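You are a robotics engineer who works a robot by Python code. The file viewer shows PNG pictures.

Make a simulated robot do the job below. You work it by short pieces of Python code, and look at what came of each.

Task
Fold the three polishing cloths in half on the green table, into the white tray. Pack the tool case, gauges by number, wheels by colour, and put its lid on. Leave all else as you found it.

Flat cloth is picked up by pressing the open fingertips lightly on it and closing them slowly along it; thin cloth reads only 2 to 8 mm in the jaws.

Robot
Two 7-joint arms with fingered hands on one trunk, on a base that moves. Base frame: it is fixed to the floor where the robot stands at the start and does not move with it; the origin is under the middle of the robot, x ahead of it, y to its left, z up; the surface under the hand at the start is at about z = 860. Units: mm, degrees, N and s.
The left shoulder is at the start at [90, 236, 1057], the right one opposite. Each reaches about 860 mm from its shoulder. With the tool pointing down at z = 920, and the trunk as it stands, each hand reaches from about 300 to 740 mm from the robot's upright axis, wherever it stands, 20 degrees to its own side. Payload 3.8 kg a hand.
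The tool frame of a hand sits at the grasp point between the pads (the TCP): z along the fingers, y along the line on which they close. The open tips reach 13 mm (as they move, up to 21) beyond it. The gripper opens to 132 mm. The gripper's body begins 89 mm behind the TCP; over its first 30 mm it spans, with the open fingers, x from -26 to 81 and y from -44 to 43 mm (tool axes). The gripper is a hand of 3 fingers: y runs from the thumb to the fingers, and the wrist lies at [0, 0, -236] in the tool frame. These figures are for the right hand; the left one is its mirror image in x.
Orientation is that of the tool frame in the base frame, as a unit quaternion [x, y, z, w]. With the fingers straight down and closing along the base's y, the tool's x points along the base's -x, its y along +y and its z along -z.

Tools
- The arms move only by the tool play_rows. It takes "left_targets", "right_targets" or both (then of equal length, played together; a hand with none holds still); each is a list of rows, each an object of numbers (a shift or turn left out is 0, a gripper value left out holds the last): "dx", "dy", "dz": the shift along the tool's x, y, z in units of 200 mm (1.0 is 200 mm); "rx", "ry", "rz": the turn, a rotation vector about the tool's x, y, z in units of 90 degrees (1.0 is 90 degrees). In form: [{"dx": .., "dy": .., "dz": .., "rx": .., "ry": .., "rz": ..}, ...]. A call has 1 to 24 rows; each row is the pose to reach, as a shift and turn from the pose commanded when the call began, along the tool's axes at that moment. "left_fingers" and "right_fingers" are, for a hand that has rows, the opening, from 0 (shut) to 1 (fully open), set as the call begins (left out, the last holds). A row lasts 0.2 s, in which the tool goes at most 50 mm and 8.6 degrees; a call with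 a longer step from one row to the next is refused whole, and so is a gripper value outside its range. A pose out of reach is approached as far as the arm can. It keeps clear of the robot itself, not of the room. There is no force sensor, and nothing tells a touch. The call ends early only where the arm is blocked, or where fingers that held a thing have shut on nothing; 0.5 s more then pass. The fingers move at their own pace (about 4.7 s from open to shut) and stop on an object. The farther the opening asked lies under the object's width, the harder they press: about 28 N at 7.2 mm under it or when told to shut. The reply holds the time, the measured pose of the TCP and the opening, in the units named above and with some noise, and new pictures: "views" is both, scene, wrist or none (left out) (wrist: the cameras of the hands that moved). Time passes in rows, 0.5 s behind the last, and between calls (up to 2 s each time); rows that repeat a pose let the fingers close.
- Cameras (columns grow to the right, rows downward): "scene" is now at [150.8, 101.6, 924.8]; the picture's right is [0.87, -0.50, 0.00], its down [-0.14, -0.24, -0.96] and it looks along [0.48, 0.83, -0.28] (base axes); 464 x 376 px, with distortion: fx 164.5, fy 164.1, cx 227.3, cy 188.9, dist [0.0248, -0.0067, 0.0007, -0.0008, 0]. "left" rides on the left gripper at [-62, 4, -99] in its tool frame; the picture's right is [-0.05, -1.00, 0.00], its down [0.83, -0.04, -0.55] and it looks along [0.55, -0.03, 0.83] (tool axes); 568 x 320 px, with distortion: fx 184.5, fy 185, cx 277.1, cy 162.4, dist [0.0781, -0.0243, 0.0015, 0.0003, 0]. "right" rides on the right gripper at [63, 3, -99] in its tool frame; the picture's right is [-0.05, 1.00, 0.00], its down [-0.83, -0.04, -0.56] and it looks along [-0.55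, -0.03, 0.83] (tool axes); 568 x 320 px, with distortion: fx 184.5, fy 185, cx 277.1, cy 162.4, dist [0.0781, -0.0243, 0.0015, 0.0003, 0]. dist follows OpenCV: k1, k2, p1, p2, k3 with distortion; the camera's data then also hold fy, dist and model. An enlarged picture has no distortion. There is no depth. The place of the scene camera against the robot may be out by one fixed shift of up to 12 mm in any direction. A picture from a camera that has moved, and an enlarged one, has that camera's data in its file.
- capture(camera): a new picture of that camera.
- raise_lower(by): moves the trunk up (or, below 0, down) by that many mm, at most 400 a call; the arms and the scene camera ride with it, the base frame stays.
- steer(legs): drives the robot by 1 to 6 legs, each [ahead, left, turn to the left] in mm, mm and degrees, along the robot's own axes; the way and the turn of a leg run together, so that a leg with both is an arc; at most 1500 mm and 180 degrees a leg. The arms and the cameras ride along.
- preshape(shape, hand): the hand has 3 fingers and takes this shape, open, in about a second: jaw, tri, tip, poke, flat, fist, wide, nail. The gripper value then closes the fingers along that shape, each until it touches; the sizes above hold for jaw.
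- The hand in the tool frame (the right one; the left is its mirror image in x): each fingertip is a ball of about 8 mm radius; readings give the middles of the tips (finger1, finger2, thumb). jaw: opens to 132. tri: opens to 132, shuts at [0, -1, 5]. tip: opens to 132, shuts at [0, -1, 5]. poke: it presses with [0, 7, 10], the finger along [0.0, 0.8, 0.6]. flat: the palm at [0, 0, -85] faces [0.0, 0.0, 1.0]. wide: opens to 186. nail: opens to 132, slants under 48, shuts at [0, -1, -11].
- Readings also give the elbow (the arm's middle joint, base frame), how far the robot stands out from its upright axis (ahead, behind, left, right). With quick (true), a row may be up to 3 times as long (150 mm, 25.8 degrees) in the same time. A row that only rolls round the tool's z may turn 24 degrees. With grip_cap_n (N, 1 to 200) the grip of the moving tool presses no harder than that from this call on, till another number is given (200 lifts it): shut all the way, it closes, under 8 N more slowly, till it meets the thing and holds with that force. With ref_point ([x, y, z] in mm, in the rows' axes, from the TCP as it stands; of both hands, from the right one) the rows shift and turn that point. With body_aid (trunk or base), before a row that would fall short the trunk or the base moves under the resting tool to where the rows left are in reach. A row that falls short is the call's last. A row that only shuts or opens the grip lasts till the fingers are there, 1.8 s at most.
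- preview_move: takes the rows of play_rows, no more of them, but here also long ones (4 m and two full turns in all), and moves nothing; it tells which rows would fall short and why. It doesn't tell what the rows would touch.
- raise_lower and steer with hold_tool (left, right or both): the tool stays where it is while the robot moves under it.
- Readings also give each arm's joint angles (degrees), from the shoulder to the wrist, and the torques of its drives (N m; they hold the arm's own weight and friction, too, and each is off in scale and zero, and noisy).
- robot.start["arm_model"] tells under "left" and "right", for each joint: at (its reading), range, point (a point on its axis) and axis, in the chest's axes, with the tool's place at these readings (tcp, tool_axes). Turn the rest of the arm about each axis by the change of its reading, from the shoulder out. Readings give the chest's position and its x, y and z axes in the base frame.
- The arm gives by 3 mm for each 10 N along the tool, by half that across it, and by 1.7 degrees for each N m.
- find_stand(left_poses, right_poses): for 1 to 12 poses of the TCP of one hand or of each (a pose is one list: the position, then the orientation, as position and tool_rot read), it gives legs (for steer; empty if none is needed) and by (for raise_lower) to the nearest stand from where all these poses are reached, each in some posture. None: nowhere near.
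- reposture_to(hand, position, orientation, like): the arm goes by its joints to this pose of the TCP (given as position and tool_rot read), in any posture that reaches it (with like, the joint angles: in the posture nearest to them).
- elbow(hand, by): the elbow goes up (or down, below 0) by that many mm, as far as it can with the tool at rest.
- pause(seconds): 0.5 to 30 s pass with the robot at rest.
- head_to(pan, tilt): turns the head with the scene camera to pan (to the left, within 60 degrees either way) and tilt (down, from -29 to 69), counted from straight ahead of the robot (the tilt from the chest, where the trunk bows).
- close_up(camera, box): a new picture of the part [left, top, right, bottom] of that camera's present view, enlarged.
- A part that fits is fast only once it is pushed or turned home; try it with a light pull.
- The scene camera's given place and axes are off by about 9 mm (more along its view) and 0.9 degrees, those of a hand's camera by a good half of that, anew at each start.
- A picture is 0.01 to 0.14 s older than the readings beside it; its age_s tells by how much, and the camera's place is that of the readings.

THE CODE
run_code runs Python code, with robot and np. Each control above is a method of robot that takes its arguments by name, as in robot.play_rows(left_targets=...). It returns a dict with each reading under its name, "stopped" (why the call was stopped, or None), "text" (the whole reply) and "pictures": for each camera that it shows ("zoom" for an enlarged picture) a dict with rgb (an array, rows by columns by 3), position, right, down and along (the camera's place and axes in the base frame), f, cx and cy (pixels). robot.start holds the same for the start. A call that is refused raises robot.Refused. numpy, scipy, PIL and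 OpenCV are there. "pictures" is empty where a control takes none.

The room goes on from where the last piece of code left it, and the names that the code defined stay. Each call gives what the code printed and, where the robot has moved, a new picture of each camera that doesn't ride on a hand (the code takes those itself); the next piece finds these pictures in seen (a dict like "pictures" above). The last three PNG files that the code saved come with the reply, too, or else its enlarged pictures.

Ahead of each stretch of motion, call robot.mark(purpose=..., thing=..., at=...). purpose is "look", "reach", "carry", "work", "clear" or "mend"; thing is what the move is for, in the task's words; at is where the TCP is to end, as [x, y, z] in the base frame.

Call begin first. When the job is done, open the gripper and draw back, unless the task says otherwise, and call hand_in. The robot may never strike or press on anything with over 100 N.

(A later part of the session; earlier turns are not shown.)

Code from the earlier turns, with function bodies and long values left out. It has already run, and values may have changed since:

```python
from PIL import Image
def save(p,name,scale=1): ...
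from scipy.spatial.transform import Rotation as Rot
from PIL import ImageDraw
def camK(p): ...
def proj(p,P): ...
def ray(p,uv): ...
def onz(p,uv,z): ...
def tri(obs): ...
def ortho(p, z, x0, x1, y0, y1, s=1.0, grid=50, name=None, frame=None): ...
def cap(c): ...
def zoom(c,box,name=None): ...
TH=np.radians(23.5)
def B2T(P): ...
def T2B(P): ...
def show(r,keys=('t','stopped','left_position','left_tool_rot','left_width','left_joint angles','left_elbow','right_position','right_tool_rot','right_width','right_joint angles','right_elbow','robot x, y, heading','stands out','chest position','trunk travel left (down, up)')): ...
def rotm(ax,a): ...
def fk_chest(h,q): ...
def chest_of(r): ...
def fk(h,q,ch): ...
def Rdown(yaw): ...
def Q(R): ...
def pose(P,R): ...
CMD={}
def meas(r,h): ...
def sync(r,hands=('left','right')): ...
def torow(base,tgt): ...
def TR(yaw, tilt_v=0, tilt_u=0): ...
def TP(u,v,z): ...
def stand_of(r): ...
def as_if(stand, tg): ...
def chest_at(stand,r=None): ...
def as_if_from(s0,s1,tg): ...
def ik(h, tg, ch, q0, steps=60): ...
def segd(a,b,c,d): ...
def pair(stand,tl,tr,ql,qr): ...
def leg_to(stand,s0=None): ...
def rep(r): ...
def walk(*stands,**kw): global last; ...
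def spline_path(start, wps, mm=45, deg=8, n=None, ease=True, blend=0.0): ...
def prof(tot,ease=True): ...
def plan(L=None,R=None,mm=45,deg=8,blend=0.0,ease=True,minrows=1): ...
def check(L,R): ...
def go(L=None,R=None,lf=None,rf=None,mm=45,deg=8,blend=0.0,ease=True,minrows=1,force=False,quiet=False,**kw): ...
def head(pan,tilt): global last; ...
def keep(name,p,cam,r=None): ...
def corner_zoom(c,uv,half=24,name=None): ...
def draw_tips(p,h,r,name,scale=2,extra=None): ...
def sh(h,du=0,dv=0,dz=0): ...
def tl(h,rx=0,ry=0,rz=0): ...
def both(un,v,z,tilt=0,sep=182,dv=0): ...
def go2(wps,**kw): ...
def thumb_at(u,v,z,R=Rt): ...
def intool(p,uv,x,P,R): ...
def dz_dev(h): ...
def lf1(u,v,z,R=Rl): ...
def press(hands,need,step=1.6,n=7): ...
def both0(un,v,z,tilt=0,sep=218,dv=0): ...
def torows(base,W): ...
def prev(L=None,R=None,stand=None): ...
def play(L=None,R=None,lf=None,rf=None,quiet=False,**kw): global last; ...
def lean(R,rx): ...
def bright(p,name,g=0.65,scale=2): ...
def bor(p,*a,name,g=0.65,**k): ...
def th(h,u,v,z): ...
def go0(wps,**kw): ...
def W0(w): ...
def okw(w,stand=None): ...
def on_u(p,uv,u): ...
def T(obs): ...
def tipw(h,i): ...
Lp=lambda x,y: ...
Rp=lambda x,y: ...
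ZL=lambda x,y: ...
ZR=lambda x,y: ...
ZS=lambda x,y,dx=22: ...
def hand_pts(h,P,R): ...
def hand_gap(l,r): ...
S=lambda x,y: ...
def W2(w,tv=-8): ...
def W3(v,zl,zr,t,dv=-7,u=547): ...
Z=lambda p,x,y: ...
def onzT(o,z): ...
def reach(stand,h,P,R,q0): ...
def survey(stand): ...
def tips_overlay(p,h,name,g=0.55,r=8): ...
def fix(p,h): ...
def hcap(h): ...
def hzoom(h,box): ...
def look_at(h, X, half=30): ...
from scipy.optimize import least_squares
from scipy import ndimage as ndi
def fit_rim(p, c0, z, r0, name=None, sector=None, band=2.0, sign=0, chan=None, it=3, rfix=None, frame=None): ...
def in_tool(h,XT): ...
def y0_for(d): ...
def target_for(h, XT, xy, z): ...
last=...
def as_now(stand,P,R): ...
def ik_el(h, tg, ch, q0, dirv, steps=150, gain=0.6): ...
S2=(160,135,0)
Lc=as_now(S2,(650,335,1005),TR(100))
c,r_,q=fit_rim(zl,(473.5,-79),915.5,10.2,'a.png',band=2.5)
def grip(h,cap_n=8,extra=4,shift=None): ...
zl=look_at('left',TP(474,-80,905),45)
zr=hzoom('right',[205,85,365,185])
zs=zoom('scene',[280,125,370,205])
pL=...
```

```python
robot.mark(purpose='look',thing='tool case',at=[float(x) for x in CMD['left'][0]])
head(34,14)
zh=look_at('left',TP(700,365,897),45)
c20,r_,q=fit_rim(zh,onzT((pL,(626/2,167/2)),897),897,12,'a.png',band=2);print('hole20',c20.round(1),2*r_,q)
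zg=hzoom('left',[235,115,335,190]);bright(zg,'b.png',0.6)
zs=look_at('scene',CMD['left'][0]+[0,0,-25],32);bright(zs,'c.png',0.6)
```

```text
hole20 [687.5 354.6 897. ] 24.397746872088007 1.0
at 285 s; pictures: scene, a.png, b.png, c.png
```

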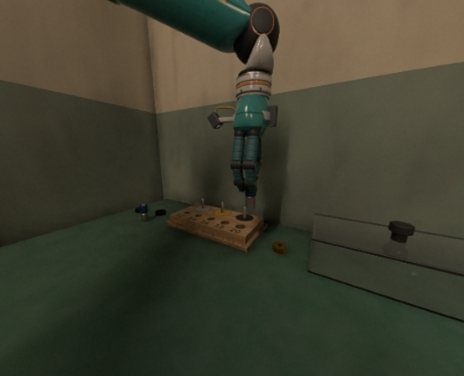

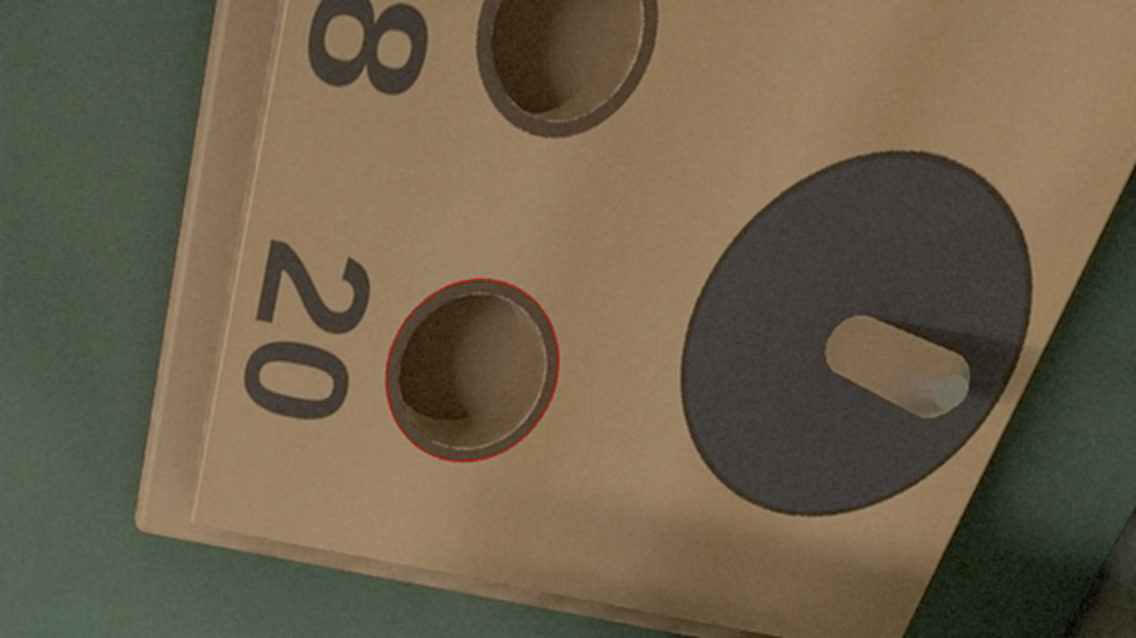

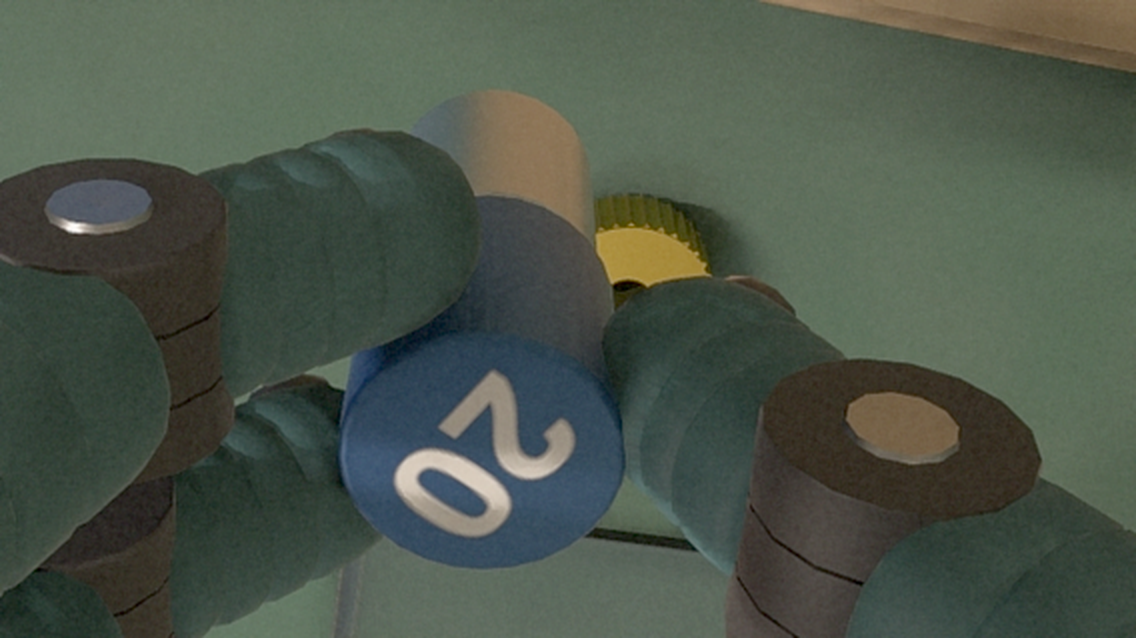

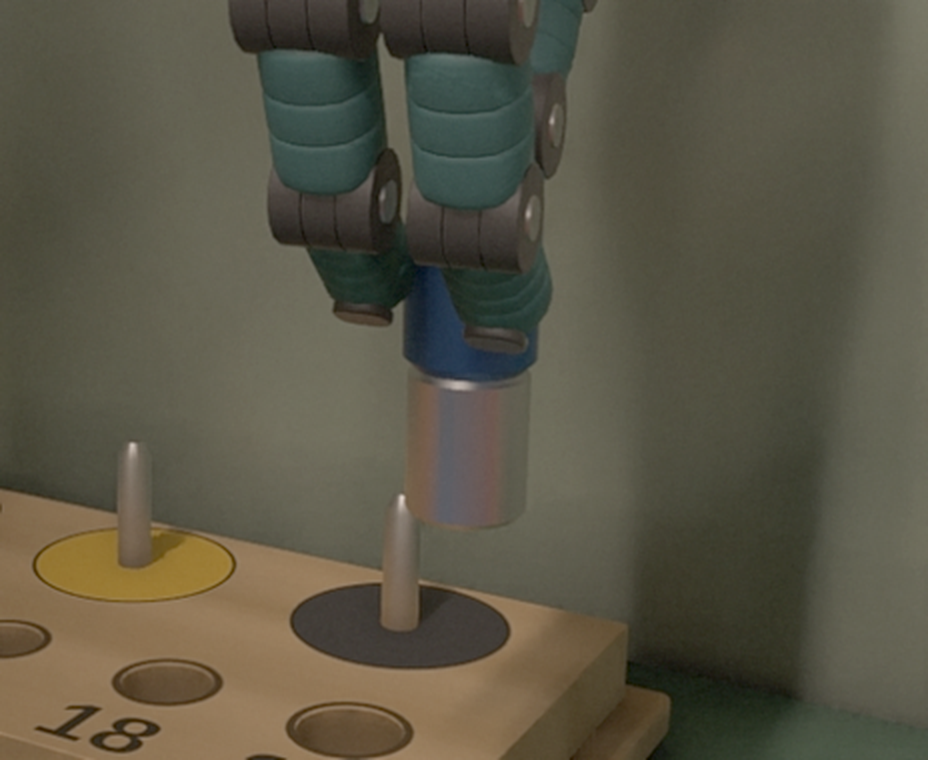

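```python
from scipy.spatial import ConvexHull
GL=52.5
def gauge_model(n):
    a=np.radians(np.arange(0,360,6.));C=lambda r,h:np.stack([r*np.cos(a),r*np.sin(a),np.full(len(a),h)],1)
    return [np.vstack([C(n/2-0.8,0),C(n/2,0.8),C(n/2,24.5)]),np.vstack([C(n/2+1,28),C(n/2+1,GL-0.8),C(n/2+0.3,GL)])]
def g_pts(x,M):
    # x = tip (table frame), lean du/dz, dv/dz
    Rm=Rot.from_rotvec([-x[4],x[3],0]).as_matrix();return T2B(x[:3]+M@Rm.T)
def sil(p,x,n,step=5):
    out=[];hulls=[]
    for M in gauge_model(n):
        uv=proj(p,g_pts(x,M));H=ConvexHull(uv).vertices;hulls.append(ConvexHull(uv).equations)
        for i,j in zip(H,np.roll(H,-1)):
            d=uv[j]-uv[i];l=np.linalg.norm(d)
            if l<1e-6: continue
            nn=np.array([d[1],-d[0]])/l;k=max(1,int(l/step))
            for s in (np.arange(k)+.5)/k: out.append((M[i]*(1-s)+M[j]*s,nn,len(hulls)-1,uv[i]*(1-s)+uv[j]*s))
    keepi=[o for o in out if (hulls[1-o[2]]@np.r_[o[3],1]).max()>1.5 and not (o[2]==0 and o[0][2]>24.4) and not (o[2]==1 and o[0][2]<28.1)]
    return np.array([o[0] for o in keepi]),np.array([o[1] for o in keepi])
def logim(p,s=1.0):
    im=np.asarray(p['rgb']).astype(float);return np.log(np.stack([ndi.gaussian_filter(im[...,k],s) for k in range(3)],-1)+8)
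def edge_search(im,uv,nn,band):
    t=np.linspace(-band,band,int(4*band)+1);S=uv[:,None]+nn[:,None]*t[None,:,None]
    s=np.stack([ndi.map_coordinates(im[...,j],[S[...,1],S[...,0]],order=1,mode='nearest') for j in range(3)],-1)
    g=np.gradient(s,axis=1);gm=g.mean(-1,keepdims=True);G=np.sqrt((gm[...,0]**2)+4*((g-gm)**2).sum(-1))
    G=G*(1-0.3*(t/band)**2);i=G[:,1:-1].argmax(1)+1;k=np.arange(len(i));a,b,c=G[k,i-1],G[k,i],G[k,i+1]
    dt=np.clip(0.5*(a-c)/np.minimum(a-2*b+c,-1e-9),-1,1)*(t[1]-t[0]);return t[i]+dt,b
def finger_mask(p,h,uv):
    # True where a finger link of hand h hides the sample (rough capsules)
    P,R=meas(last,h);m=np.zeros(len(uv),bool);c=np.array(p['position'],float)
    for t in last[h+'_fingertips']:
        t=np.array(t,float);sg=np.sign(t[1]+1e-3) if abs(t[0])>5 else -1
        if abs(t[0])>5: sg=1
        for s in np.linspace(0,1,6):
            X=P+R@(t+s*np.array([0,sg*18,-15]));q=proj(p,X)[0];rad=9.0*p['f']/np.dot(X-c,p['along'])
            m|=np.linalg.norm(uv-q,axis=1)<rad
    return m
def fit_gauge(views,x0,n,h,bands=(8,5,3,2.5),names=None,prior=None):
    x=np.array(x0,float);ims=[logim(p) for p in views]
    for band in bands:
        D=[]
        for p,im in zip(views,ims):
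            M,nn=sil(p,x,n);uv=proj(p,g_pts(x,M))
            ok=~finger_mask(p,h,uv)&(uv>3).all(1)&(uv[:,0]<im.shape[1]-4)&(uv[:,1]<im.shape[0]-4)
            if 'h' not in p: ok&=M[:,2]<33
            M,nn,uv=M[ok],nn[ok],uv[ok];t,g=edge_search(im,uv,nn,band);ok=g>0.012
            D.append((p,M[ok],nn[ok],(uv+nn*t[:,None])[ok]))
        def f(x):
            r=[((proj(p,g_pts(x,M))-e)*nn).sum(1) for p,M,nn,e in D]
            if prior is not None: r.append(prior(x))
            return np.concatenate(r)
        x=least_squares(f,x,loss='cauchy',f_scale=0.6,x_scale=[1,1,1,.02,.02]).x
    res=[np.abs(((proj(p,g_pts(x,M))-e)*nn).sum(1)) for p,M,nn,e in D]
    if names:
        for (p,M,nn,e),nm in zip(D,names):
            I=Image.fromarray(np.clip((np.asarray(p['rgb'])/255.)**0.6*255,0,255).astype(np.uint8));I=I.resize((I.width*2,I.height*2),Image.LANCZOS);d=ImageDraw.Draw(I)
            for q in (proj(p,g_pts(x,M))+.5)*2: d.ellipse([q[0]-1,q[1]-1,q[0]+1,q[1]+1],fill='red')
            I.save(nm)
    print('tip',x[:3].round(2),'lean deg',np.degrees(x[3:]).round(1),'inliers',[(len(r),round(float((r<1).mean()),2)) for r in res])
    return x
def gauge_guess(h,p,top_uv,tip_uv,ztop=-4):
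    # from the top's centre and the tip's centre in a hand camera's picture
    P,R=meas(last,h);zt=(P+R@np.array([0,0,ztop]))[2]
    A=B2T(onz(p,[top_uv],zt)[0]);B=B2T(onz(p,[tip_uv],zt-GL)[0]);return np.r_[B,(A-B)[:2]/GL]
x0=gauge_guess('left',zg,(483/2,450/2),(495/2,175/2));print(x0)
xg=fit_gauge([zg],x0,20,'left',names=['a.png']);print('tool',in_tool('left',xg[:3]).round(1))
```

```text
[656.5 318.9 955.2  -0.    0.1]
tip [656.5 317.3 952.7] lean deg [-1.4  2.6] inliers [(52, 0.98)]
tool [ 4.6  0.2 51. ]
at 285 s; pictures: a.png
```

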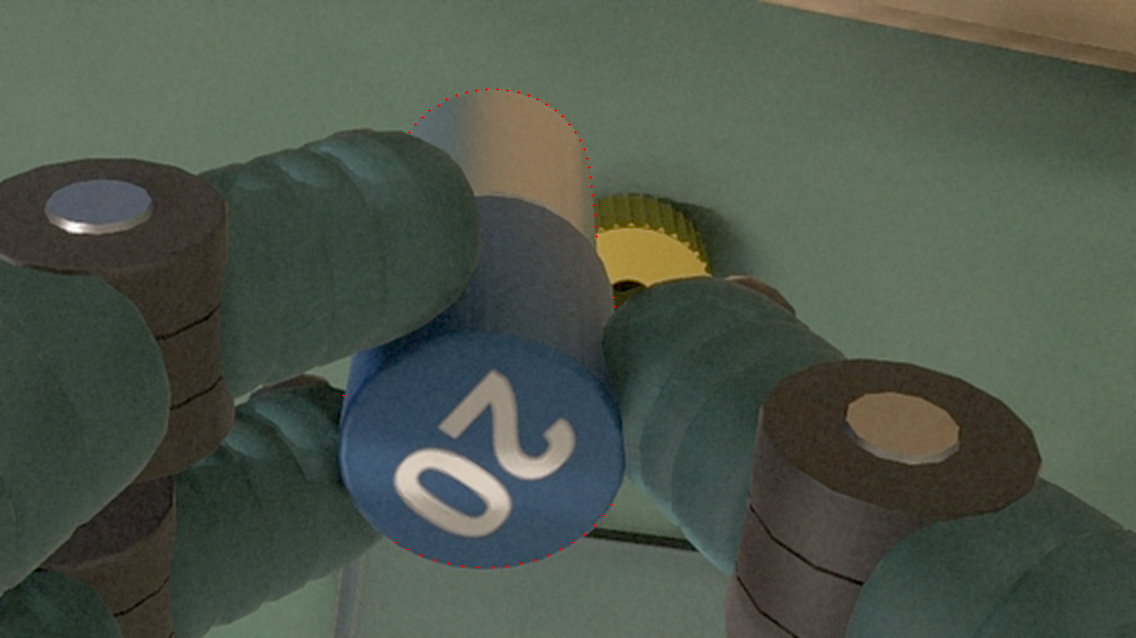

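```python
c18,r18,q=fit_rim(zh,(687.5,396),897,11.2,sector=(-170,-10));cb,rb,q2=fit_rim(zh,(740,368),897,24.3,'a.png',band=3);print(c18,2*r18,q,cb,2*rb,q2)
def circ(c,r,z,a0=0,a1=360,st=6): 
    a=np.radians(np.arange(a0,a1,st));return np.stack([c[0]+r*np.cos(a),c[1]+r*np.sin(a),np.full(len(a),z)],1),np.stack([np.cos(a),np.sin(a),0*a],1)
def case_circles(C,skip=()):
    # C = (u, v of hole 16, turn in degrees, top z)
    Rz=rotm([0,0,1],np.radians(C[2]))[:2,:2];o=np.array(C[:2]);out={}
    for n in (12,14,16,18,20): out[n]=(o+Rz@np.array([0,(16-n)/2*HP]),n/2+2.2)
    for k,s in (('white',1),('yellow',0),('black',-1)): out[k]=(o+Rz@np.array([SPU,s*SPP]),DR)
    return {k:v for k,v in out.items() if k not in skip}
HP=41.4;SPU=52.3;SPP=69.5;DR=24.3
def shifted(p,d,rv=None):
    q=dict(p);q['position']=np.array(p['position'],float)+d
    if rv is not None:
        Rm=Rot.from_rotvec(rv).as_matrix()
        for k in ('right','down','along'): q[k]=Rm@np.array(p[k],float)
    return q
def fit_case_cam(p,C,skip=(),bands=(25,12,6,3,2.5),name=None,d0=None,wz=0.0):
    # shift of the camera that makes the case's rings fall on the picture (outer edge: dark inside, light outside)
    im=logim(p).mean(-1);d=np.zeros(3) if d0 is None else np.array(d0,float)
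    X=[];N=[]
    for k,(c,r) in case_circles(C,skip).items(): a,b=circ(c,r,C[3]);X.append(a);N.append(b)
    X=np.vstack(X);N=np.vstack(N);XB=T2B(X);Tg=T2B(X+0.3*np.stack([-N[:,1],N[:,0],0*N[:,0]],1));XO=T2B(X+0.3*N)
    for band in bands:
        q=shifted(p,d);uv=proj(q,XB);tg=proj(q,Tg)-uv;nn=np.stack([tg[:,1],-tg[:,0]],1);nn/=np.linalg.norm(nn,axis=1)[:,None]+1e-9
        nn*=np.sign(((proj(q,XO)-uv)*nn).sum(1))[:,None]
        ok=(uv>3).all(1)&(uv[:,0]<im.shape[1]-4)&(uv[:,1]<im.shape[0]-4)
        if 'h' in p: ok&=~finger_mask(p,p['h'],uv)
        t=np.linspace(-band,band,int(4*band)+1);S=uv[ok][:,None]+nn[ok][:,None]*t[None,:,None]
        g=np.gradient(ndi.map_coordinates(im,[S[...,1],S[...,0]],order=1,mode='nearest'),axis=1);i=g[:,1:-1].argmax(1)+1;k=np.arange(len(i));a,b,c=g[k,i-1],g[k,i],g[k,i+1]
        tt=t[i]+np.clip(0.5*(a-c)/np.minimum(a-2*b+c,-1e-9),-1,1)*(t[1]-t[0]);E=uv[ok]+nn[ok]*tt[:,None];good=b>0.01
        f=lambda d:np.r_[((proj(shifted(p,d),XB[ok][good])-E[good])*nn[ok][good]).sum(1),wz*d[2]]
        d=least_squares(f,d,loss='cauchy',f_scale=max(0.5,band/6)).x
    res=np.abs(f(d)[:-1]);q=shifted(p,d)
    if name:
        I=Image.fromarray(np.clip((np.asarray(p['rgb'])/255.)**0.6*255,0,255).astype(np.uint8));I=I.resize((I.width*2,I.height*2),Image.LANCZOS);dr=ImageDraw.Draw(I)
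        for w in (proj(q,XB[ok])+.5)*2: dr.ellipse([w[0]-1,w[1]-1,w[0]+1,w[1]+1],fill='red')
        I.save(name)
    print('camera shift (table axes)',(rotm([0,0,1],-TH)@d).round(1),'n',len(res),'inl %.2f'%(res<1).mean())
    return q,d
def coarse_shift(p,C,skip=(),rng=45):
    # picture shift of the rings by brute force, turned into a sideways camera shift
    im=logim(p,1.2).mean(-1);X=[];XO=[]
    for k,(c,r) in case_circles(C,skip).items(): X.append(circ(c,r-0.5,C[3])[0]);XO.append(circ(c,r+1.5,C[3])[0])
    X=T2B(np.vstack(X));a=proj(p,X);b=proj(p,T2B(np.vstack(XO)));best=(-9,0,0)
    for dx in range(-rng,rng+1):
        for dy in range(-rng,rng+1):
            A=np.round(a+[dx,dy]).astype(int);B=np.round(b+[dx,dy]).astype(int)
            ok=(A>=0).all(1)&(B>=0).all(1)&(A[:,0]<im.shape[1])&(B[:,0]<im.shape[1])&(A[:,1]<im.shape[0])&(B[:,1]<im.shape[0])
            s=np.clip(im[B[ok,1],B[ok,0]]-im[A[ok,1],A[ok,0]],-.3,.3).sum()
            if s>best[0]: best=(s,dx,dy)
    dist=np.mean((X-np.array(p['position']))@np.array(p['along']))
    return -(best[1]*np.array(p['right'])+best[2]*np.array(p['down']))*dist/p['f']
CASE=[687.5,354.6+2*41.4,0.0,897.0]
qh,dh=fit_case_cam(zh,CASE,bands=(6,3,2.5),name='a.png')
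zc=look_at('scene',TP(710,420,915),40)
d0=coarse_shift(zc,CASE);qs,ds=fit_case_cam(zc,CASE,bands=(5,3,2),name='b.png',d0=d0)
xg2=fit_gauge([zg,shifted(zs,ds)],xg,20,'left',bands=(14,8,5,3,2.5),names=['t1.png','c.png'])
```

```text
[687.  395.6 897. ] 22.415824687010733 0.975 [739.1 368.8 897. ] 47.69383969123861 1.0
camera shift (table axes) [-0.1  0.1  1.3] n 155 inl 0.57
camera shift (table axes) [ 9.5 -4.4  0.6] n 407 inl 0.52
tip [656.9 316.2 949.5] lean deg [-1.1  0.7] inliers [(54, 0.89), (47, 0.28)]
at 285 s; pictures: b.png, t1.png, c.png
```

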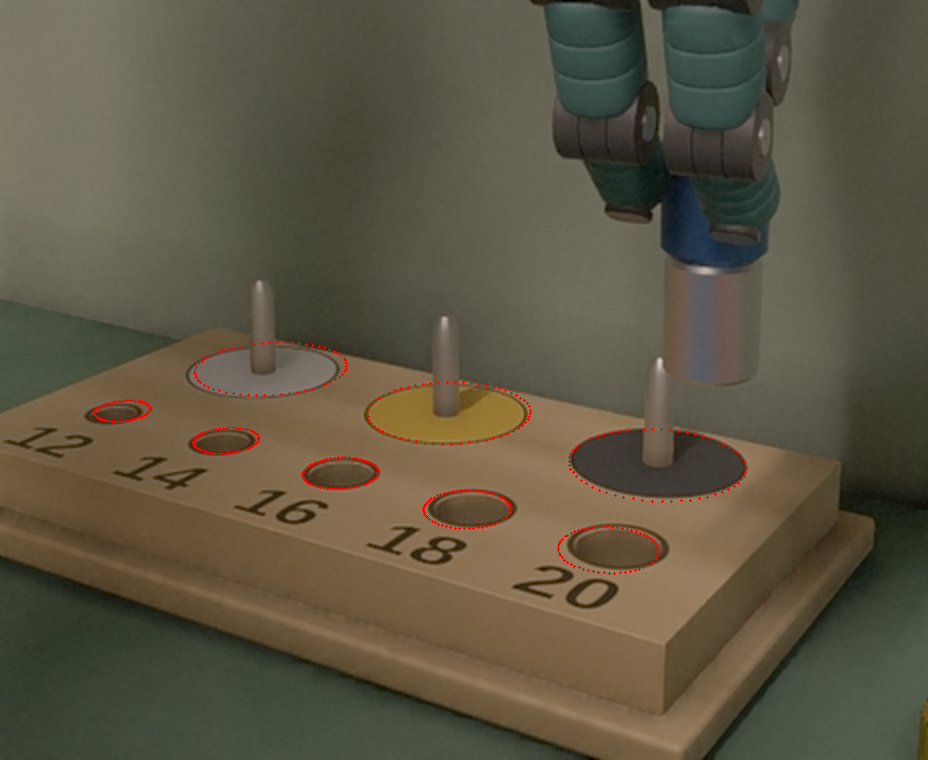

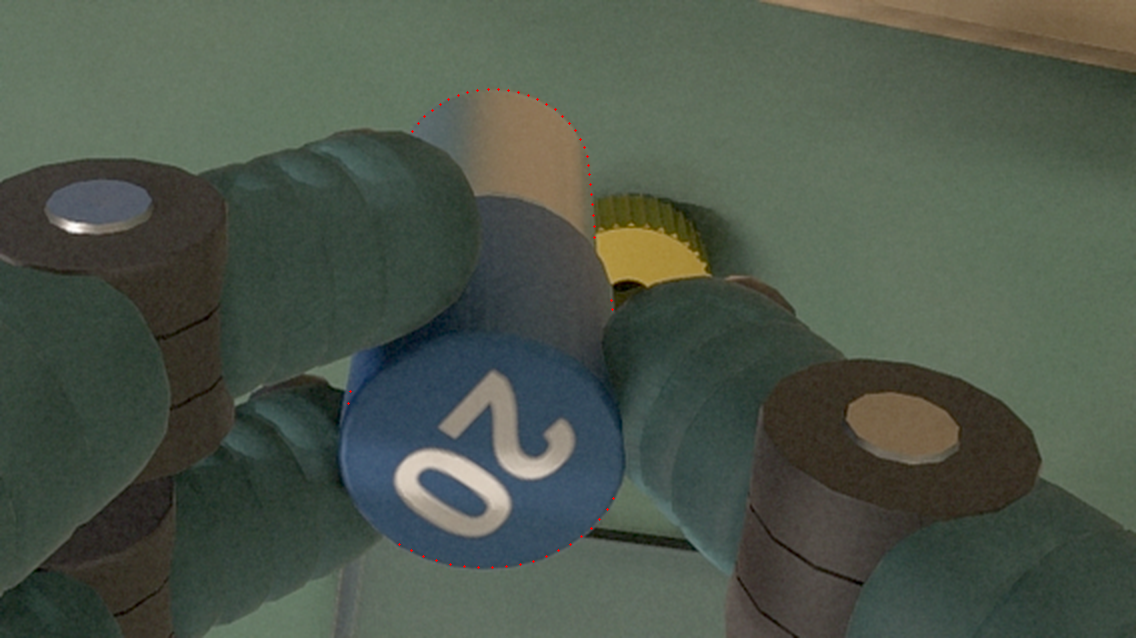

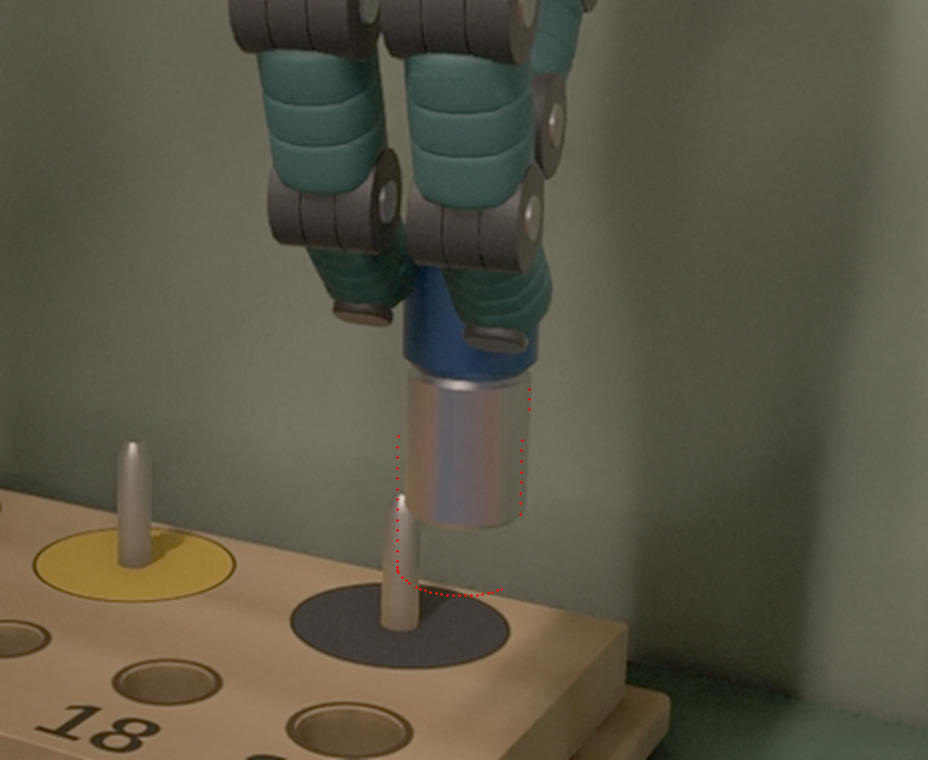

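```python
def pnp_case(p,C,pts,sig_rot=1.0):
    cc=case_circles(C);X=T2B(np.array([[*cc[k][0],C[3]] for k in pts]));uv=np.array([Z(p,*pts[k])[1] for k in pts])
    f=lambda x:np.r_[(proj(shifted(p,x[:3],x[3:]),X)-uv).ravel()/0.4,np.degrees(x[3:])/sig_rot,x[:3]/12]
    o=least_squares(f,np.zeros(6),x_scale=[1,1,1,.002,.002,.002]);print('shift',(rotm([0,0,1],-TH)@o.x[:3]).round(1),'rot',np.degrees(rotm([0,0,1],-TH)@o.x[3:]).round(2),'res',(f(o.x)[:-6]*0.4).round(1));return o.x
pts={12:(114,413),14:(220,441),16:(340,474),18:(471,510),20:(617,547),'white':(263,370),'yellow':(446,413),'black':(658,462)}
xs=pnp_case(zc,CASE,pts)
q=shifted(zc,xs[:3],xs[3:]);print('cam',B2T(zc['position']),B2T(q['position']))
def on_vertical(p,uv,c):
    # point of the ray nearest to the vertical line at table (u,v)=c, and the sideways miss
    o,D=ray(p,[uv]);o=B2T(o);D=rotm([0,0,1],-TH)@D[0];t=np.dot(np.array(c[:2])-o[:2],D[:2])/np.dot(D[:2],D[:2]);X=o+t*D;return X
cc=case_circles(CASE)
for k,uv in (('white',(262,281)),('yellow',(445,317)),('black',(659,358))): print(k,on_vertical(q,Z(q,*uv)[1],cc[k][0]).round(1),cc[k][0])
print('gauge tip',on_vertical(q,Z(q,712,372)[1],(656.5,317.5)).round(1),'handle bottom',on_vertical(q,Z(q,715,252)[1],(656.5,317.5)).round(1),'nail',on_vertical(q,Z(q,735,243)[1],(644,308)).round(1))
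print('corner',on_vertical(q,Z(q,665,645)[1],(651,327)).round(1),on_vertical(q,Z(q,665,712)[1],(651,327)).round(1))
```

```text
shift [ 4.9  7.6 -5. ] rot [-0.  -0.7 -1.6] res [-0.2  0.   0.7  0.5 -0.  -0.1 -0.1 -0.6 -0.4  0.3 -0.3 -0.1 -0.1 -0.2  0.5  0.2]
cam [ 369.5  193.6 1073.1] [ 374.5  201.2 1068.1]
white [740.2 506.4 926.5] [739.8 506.9]
yellow [739.7 437.6 926.7] [739.8 437.4]
black [739.4 368.7 927.1] [739.8 367.9]
gauge tip [656.1 318.5 958.6] handle bottom [655.9 318.9 984. ] nail [643.3 309.6 990.1]
corner [651.9 325.  897.1] [652.1 324.5 881.2]
at 285 s; pictures: none, as the robot has not moved
```

```python
def scal(p): return shifted(p,xs[:3],xs[3:])
GL=50.0;HW=1.0
def gauge_model(n):
    a=np.radians(np.arange(0,360,6.));C=lambda r,h:np.stack([r*np.cos(a),r*np.sin(a),np.full(len(a),h)],1)
    return [np.vstack([C(n/2-0.8,0),C(n/2,0.8),C(n/2,24.5)]),np.vstack([C(n/2+HW,28),C(n/2+HW,GL-0.8),C(n/2+HW-0.7,GL)])]
for HW,GL in ((1.0,50),(0.75,50),(0.5,50),(0.75,48)):
    print(HW,GL,end=' ');x1=fit_gauge([zg],[656.3,319,957,-0.02,0.03],20,'left',bands=(10,6,3,2.5))
HW=0.75;GL=50
xg=fit_gauge([zg,scal(zs)],[656.3,319.3,958,-0.02,0.03],20,'left',bands=(10,6,3,2.5),names=['a.png','b.png']);print('tool',in_tool('left',xg[:3]).round(1))
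```

```text
1.0 50 tip [656.4 318.  953.9] lean deg [-1.   0.5] inliers [(53, 0.96)]
0.75 50 tip [656.2 318.6 955.6] lean deg [-1.1  1.2] inliers [(53, 0.92)]
0.5 50 tip [656.2 318.5 955.4] lean deg [-0.9  0.6] inliers [(56, 0.89)]
0.75 48 tip [656.  319.4 957.4] lean deg [-0.8 -0.2] inliers [(54, 0.89)]
tip [656.  319.4 958.4] lean deg [-1.3  3.2] inliers [(50, 0.96), (52, 0.48)]
tool [ 2.4  0.4 45.3]
at 285 s; pictures: a.png, b.png
```

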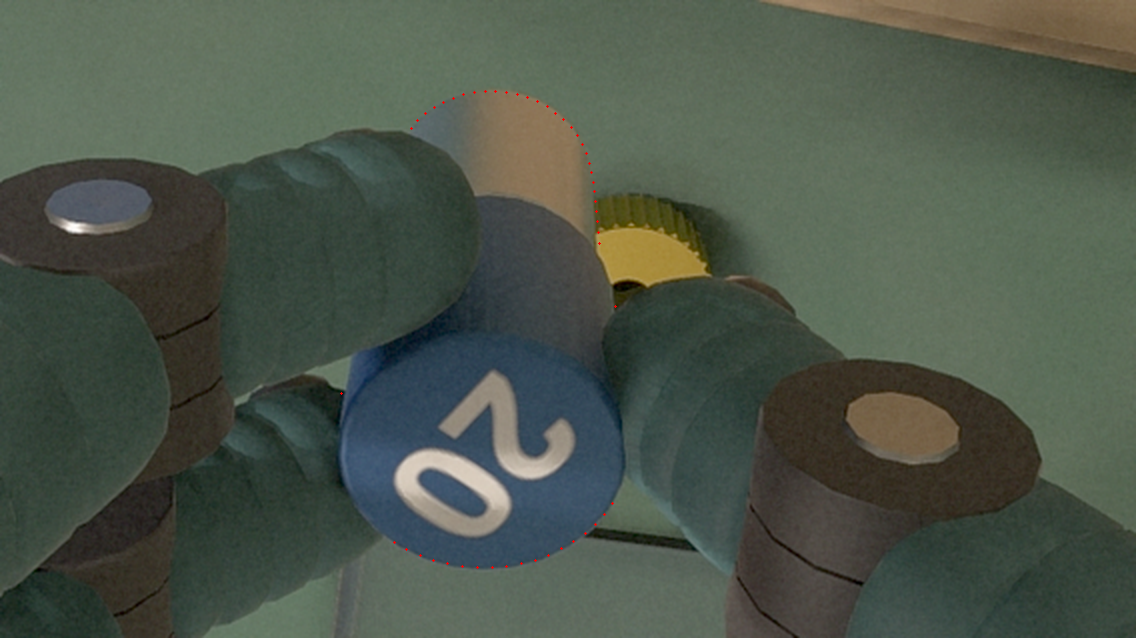

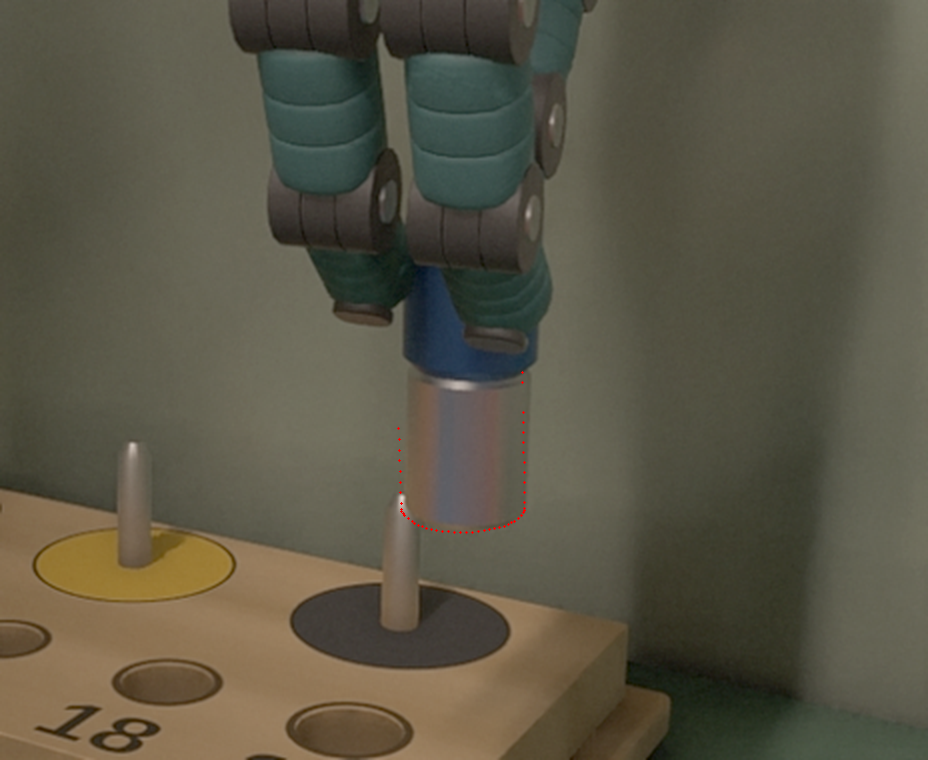

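```python
def gauge_model(n):
    a=np.radians(np.arange(0,360,6.));C=lambda r,h:np.stack([r*np.cos(a),r*np.sin(a),np.full(len(a),h)],1)
    rs=n/2+SW
    return [np.vstack([C(rs-0.8,0),C(rs,0.8),C(rs,24.5)]),np.vstack([C(n/2+HW,28),C(n/2+HW,GL-0.8),C(n/2+HW-0.7,GL)])]
for SW in (-0.25,-0.45):
  for HW,GL in ((0.5,48),(0.5,50),(0.75,48),(0.75,50),(0.5,46)):
    print(SW,HW,GL,end=' ');x1=fit_gauge([zg,scal(zs)],[656.0,319.0,959,-0.015,0.0],20,'left',bands=(5,3,2.5))
```

```text
-0.25 0.5 48 tip [656.4 319.  958.7] lean deg [-1.4  1.4] inliers [(47, 0.64), (60, 0.73)]
-0.25 0.5 50 tip [656.5 319.3 958.8] lean deg [-2.3 -0.8] inliers [(33, 0.42), (59, 0.85)]
-0.25 0.75 48 tip [656.4 319.  958.7] lean deg [-1.6  1.8] inliers [(46, 0.65), (60, 0.67)]
-0.25 0.75 50 tip [656.4 319.3 958.8] lean deg [-1.8 -0.9] inliers [(34, 0.5), (59, 0.81)]
-0.25 0.5 46 tip [656.2 319.6 958.8] lean deg [-0.7 -1.7] inliers [(57, 0.56), (59, 0.75)]
-0.45 0.5 48 tip [656.6 319.1 958.5] lean deg [-1.6  1.1] inliers [(44, 0.68), (60, 0.7)]
-0.45 0.5 50 tip [656.7 319.4 958.6] lean deg [-2.5 -0.8] inliers [(31, 0.48), (60, 0.85)]
-0.45 0.75 48 tip [656.6 319.1 958.5] lean deg [-1.8  1.4] inliers [(43, 0.72), (60, 0.68)]
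-0.45 0.75 50 tip [656.6 319.6 958.6] lean deg [-2.3 -1.4] inliers [(33, 0.42), (59, 0.81)]
-0.45 0.5 46 tip [656.1 320.2 958.5] lean deg [-0.6 -3.2] inliers [(57, 0.91), (60, 0.4)]
at 285 s; pictures: none, as the robot has not moved
```

```python
SW,HW,GL=-0.35,0.6,49.0
def place_pose(h,tip,lean,goal,frac=1.0):
    # commanded pose that takes the held part's point 'tip' (table frame, now) to 'goal' and removes its lean
    P,R=meas(last,h);Pc,Rc=CMD[h]
    Rz=rotm([0,0,1],TH);Rl=Rz@Rot.from_rotvec([lean[1]*frac,-lean[0]*frac,0]).as_matrix()@Rz.T
    tipB=T2B(np.array(tip,float));return T2B(np.array(goal,float))+Rl@(Pc-tipB),Rl@Rc
robot.mark(purpose='carry',thing='gauge 20',at=[float(x) for x in TP(686,357,925)])
t=place_pose('left',(656.2,319.3,958.7),np.radians([-1.2,0.3]),(687.5,354.8,903))
go(L=[(t[0]+[0,0,20],t[1]),t],mm=22,blend=0.5)
zh=look_at('left',TP(697,360,905),42);zs=look_at('scene',TP(692,372,912),30)
bright(zh,'a.png',0.6);bright(zs,'b.png',0.6)
```

```text
t 286.5 stopped None stand [165.2 136.4  -1.4] chest [  89.5  183.6 1174.9] head [34.0, 13.9]
  left [688.4 357.1 948. ] cmd [687.8 356.8 948.3] yaw 98.6 zax [-0.  0. -1.] w 12.9 elbow [ 469.  527. 1286.] q [ 111   60 -108   88  -68   69   52]
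  right [ 496.   -78.7 1009.7] cmd [ 495.8  -79.2 1010. ] yaw -91.6 zax [-0.  0. -1.] w 0.7 elbow [ 367. -327. 1351.] q [ 128   77 -112  132  109  -68   70]
at 287 s; pictures: scene, a.png, b.png
```

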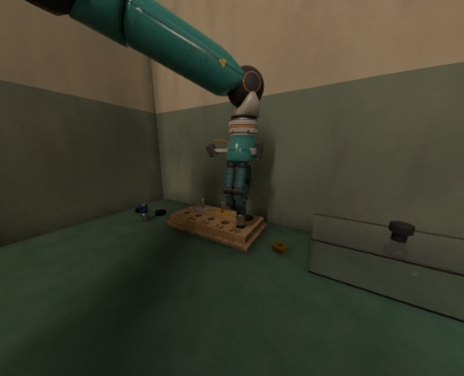

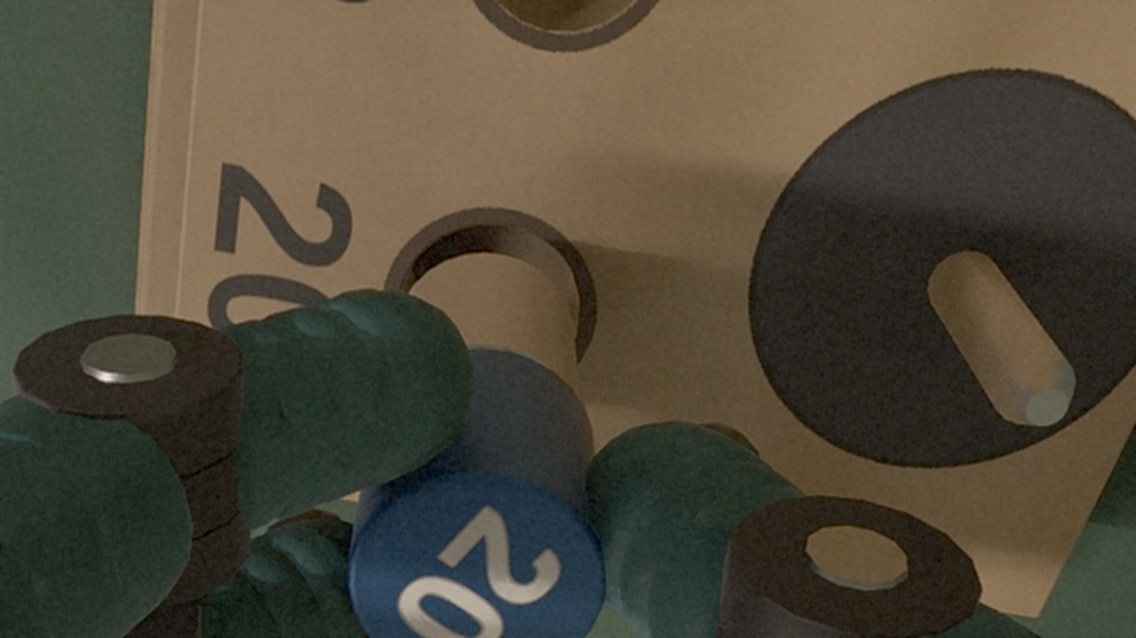

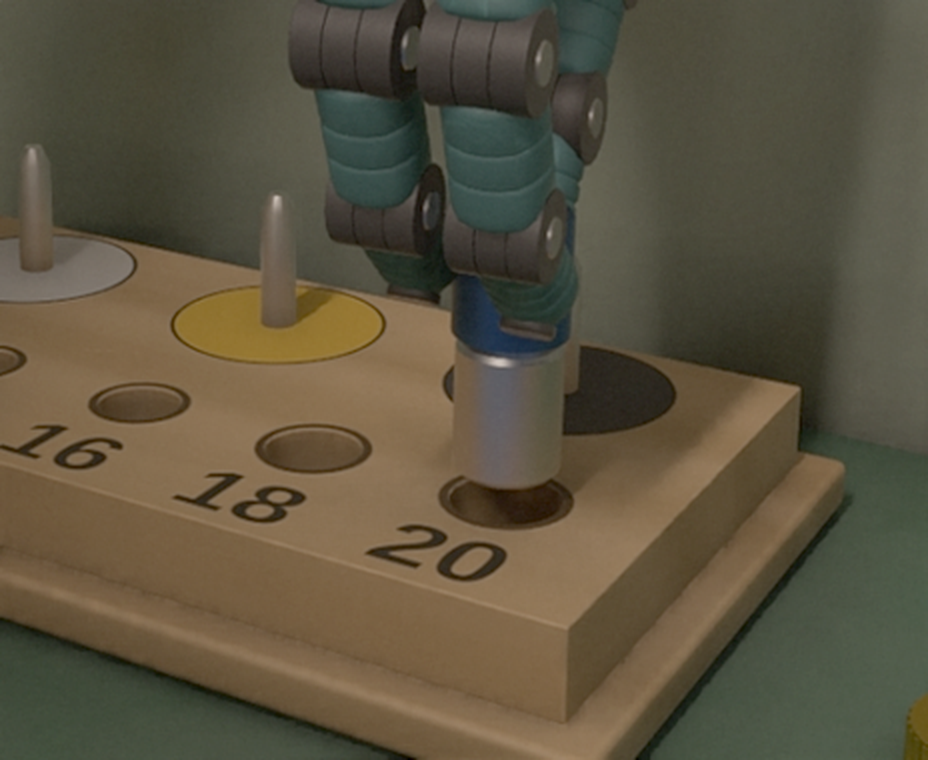

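```python
def ring_local(p,c,r,name=None,sector=None,band=1.6):
    # move the camera sideways so that this ring falls where the model has it
    cf,rf,q=fit_rim(p,c,CASE[3],r,name,sector=sector,band=band,sign=1,rfix=r);print(' ring seen at',cf[:2].round(2),'inl %.2f'%q)
    return shifted(p,T2B(np.r_[np.array(c[:2])-cf[:2],0])-T2B(np.zeros(3)))
cc=case_circles(CASE)
def align(h,n,zh,zs,x0,sh_=None,ss=(120,300)):
    c,r=cc[n];qh=ring_local(zh,c,r,sector=sh_);qs=ring_local(scal(zs),c,r,sector=ss,band=2.5)
    x0=np.array(x0,float)
    pr=lambda x:(x[3:]-x0[3:])/0.01
    x=fit_gauge([qh,qs],x0,n,h,bands=(7,4,2.5,2),names=['a.png','b.png'],prior=pr)
    print('offset from hole',(x[:2]-c).round(2),'height %.1f'%(x[2]-CASE[3]));return x
xg=align('left',20,zh,zs,[687.6,354.8,903.5,0,0],sh_=(-20,170))
```

```text
ring seen at [688.  355.6] inl 1.00
 ring seen at [688.9 354.9] inl 0.87
tip [687.  354.9 903.2] lean deg [-0.1 -1.8] inliers [(34, 0.85), (55, 0.85)]
offset from hole [-0.5  0.3] height 6.2
at 287 s; pictures: a.png, b.png
```

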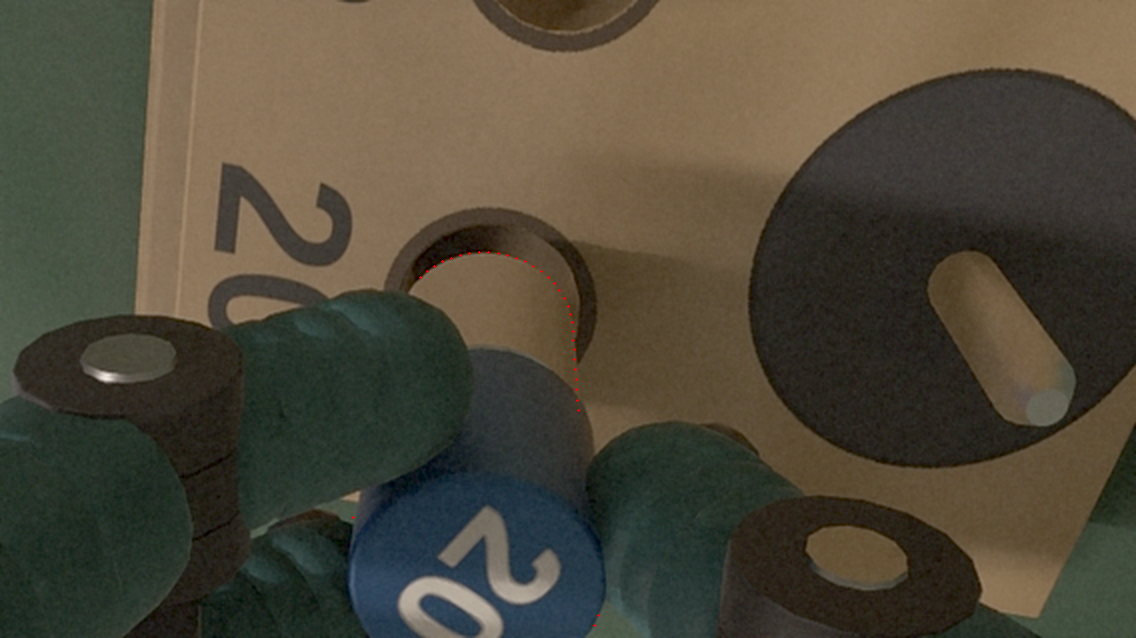

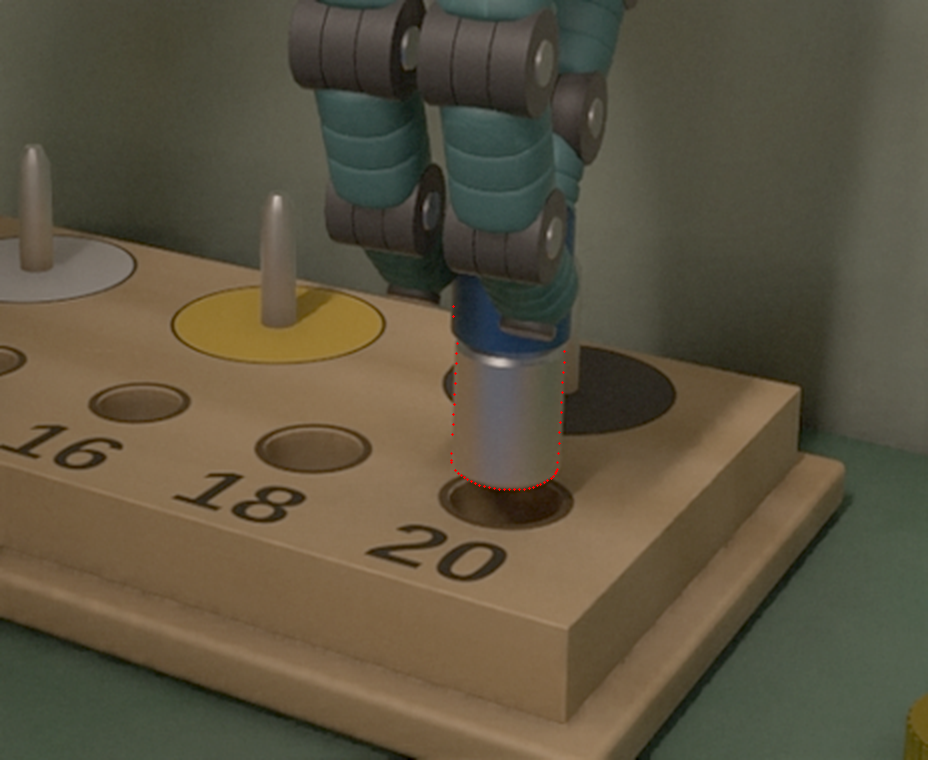

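```python
def lower(h,total,step=4.0,dxy=(0,0),lean=None,tip=None):
    key='L' if h=='left' else 'R';P0,R0_=CMD[h];b=dz_dev(h);n=int(np.ceil(total/step))
    rows=[(P0+TP(dxy[0],dxy[1],-total*(i+1)/n),R0_) for i in range(n)]
    play(**{key:rows},quiet=True);print('t',last['t'],'cmd z %.1f'%CMD[h][0][2],'give %.1f (before %.1f)'%(dz_dev(h),b),'side',(B2T(meas(last,h)[0])-B2T(CMD[h][0]))[:2].round(1),'w',last[h+'_width'],last['stopped'])
lower('left',14,3.5,(0.3,-0.1))
zs=look_at('scene',TP(692,372,912),30);bright(zs,'b.png',0.6)
```

```text
t 287.6 cmd z 934.3 give -0.1 (before -0.3) side [0.5 0.5] w 12.9 None
at 288 s; pictures: scene, b.png
```

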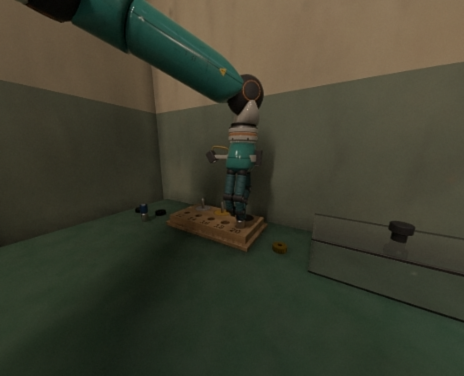

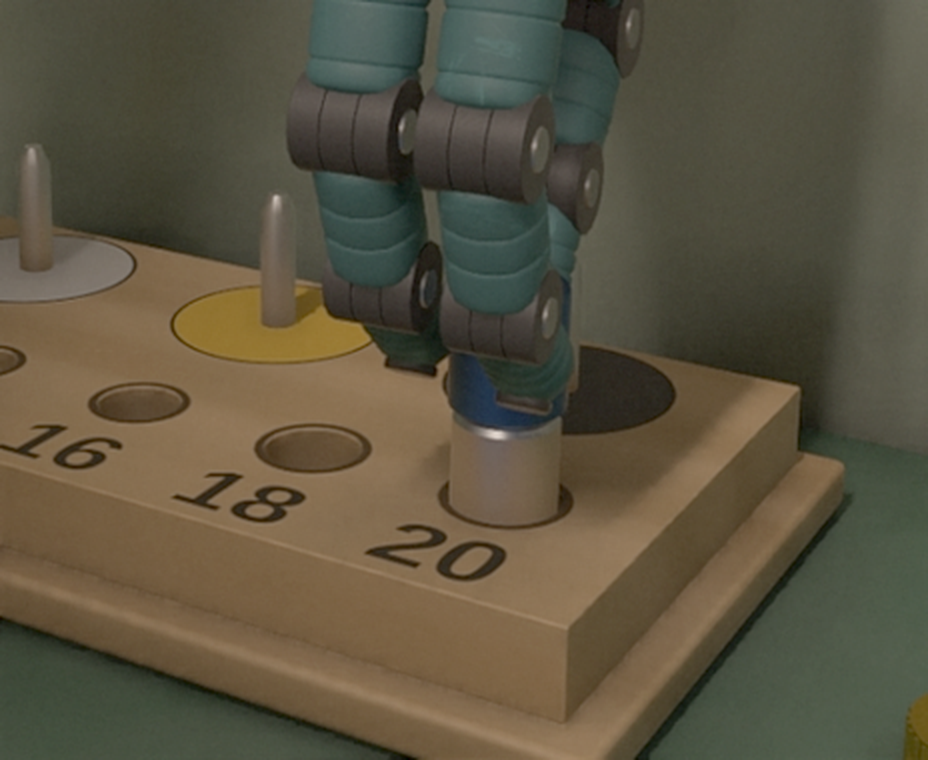

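```python
lower('left',9,3,(0,-0.3))
for i in range(3):
    if dz_dev('left')>0.7: break
    lower('left',3,1.5)
zs=look_at('scene',TP(692,372,912),30);bright(zs,'b.png',0.6);print(last['left_fingertips'])
```

```text
t 288.7 cmd z 925.3 give -0.4 (before -0.1) side [0.4 0.6] w 12.9 None
t 289.3 cmd z 922.3 give 0.9 (before -0.4) side [0.3 0.7] w 13.3 None
[[-11.6, 10.8, 4.9], [12.1, 15.0, 4.5], [0.1, -14.6, 3.4]]
at 289 s; pictures: scene, b.png
```

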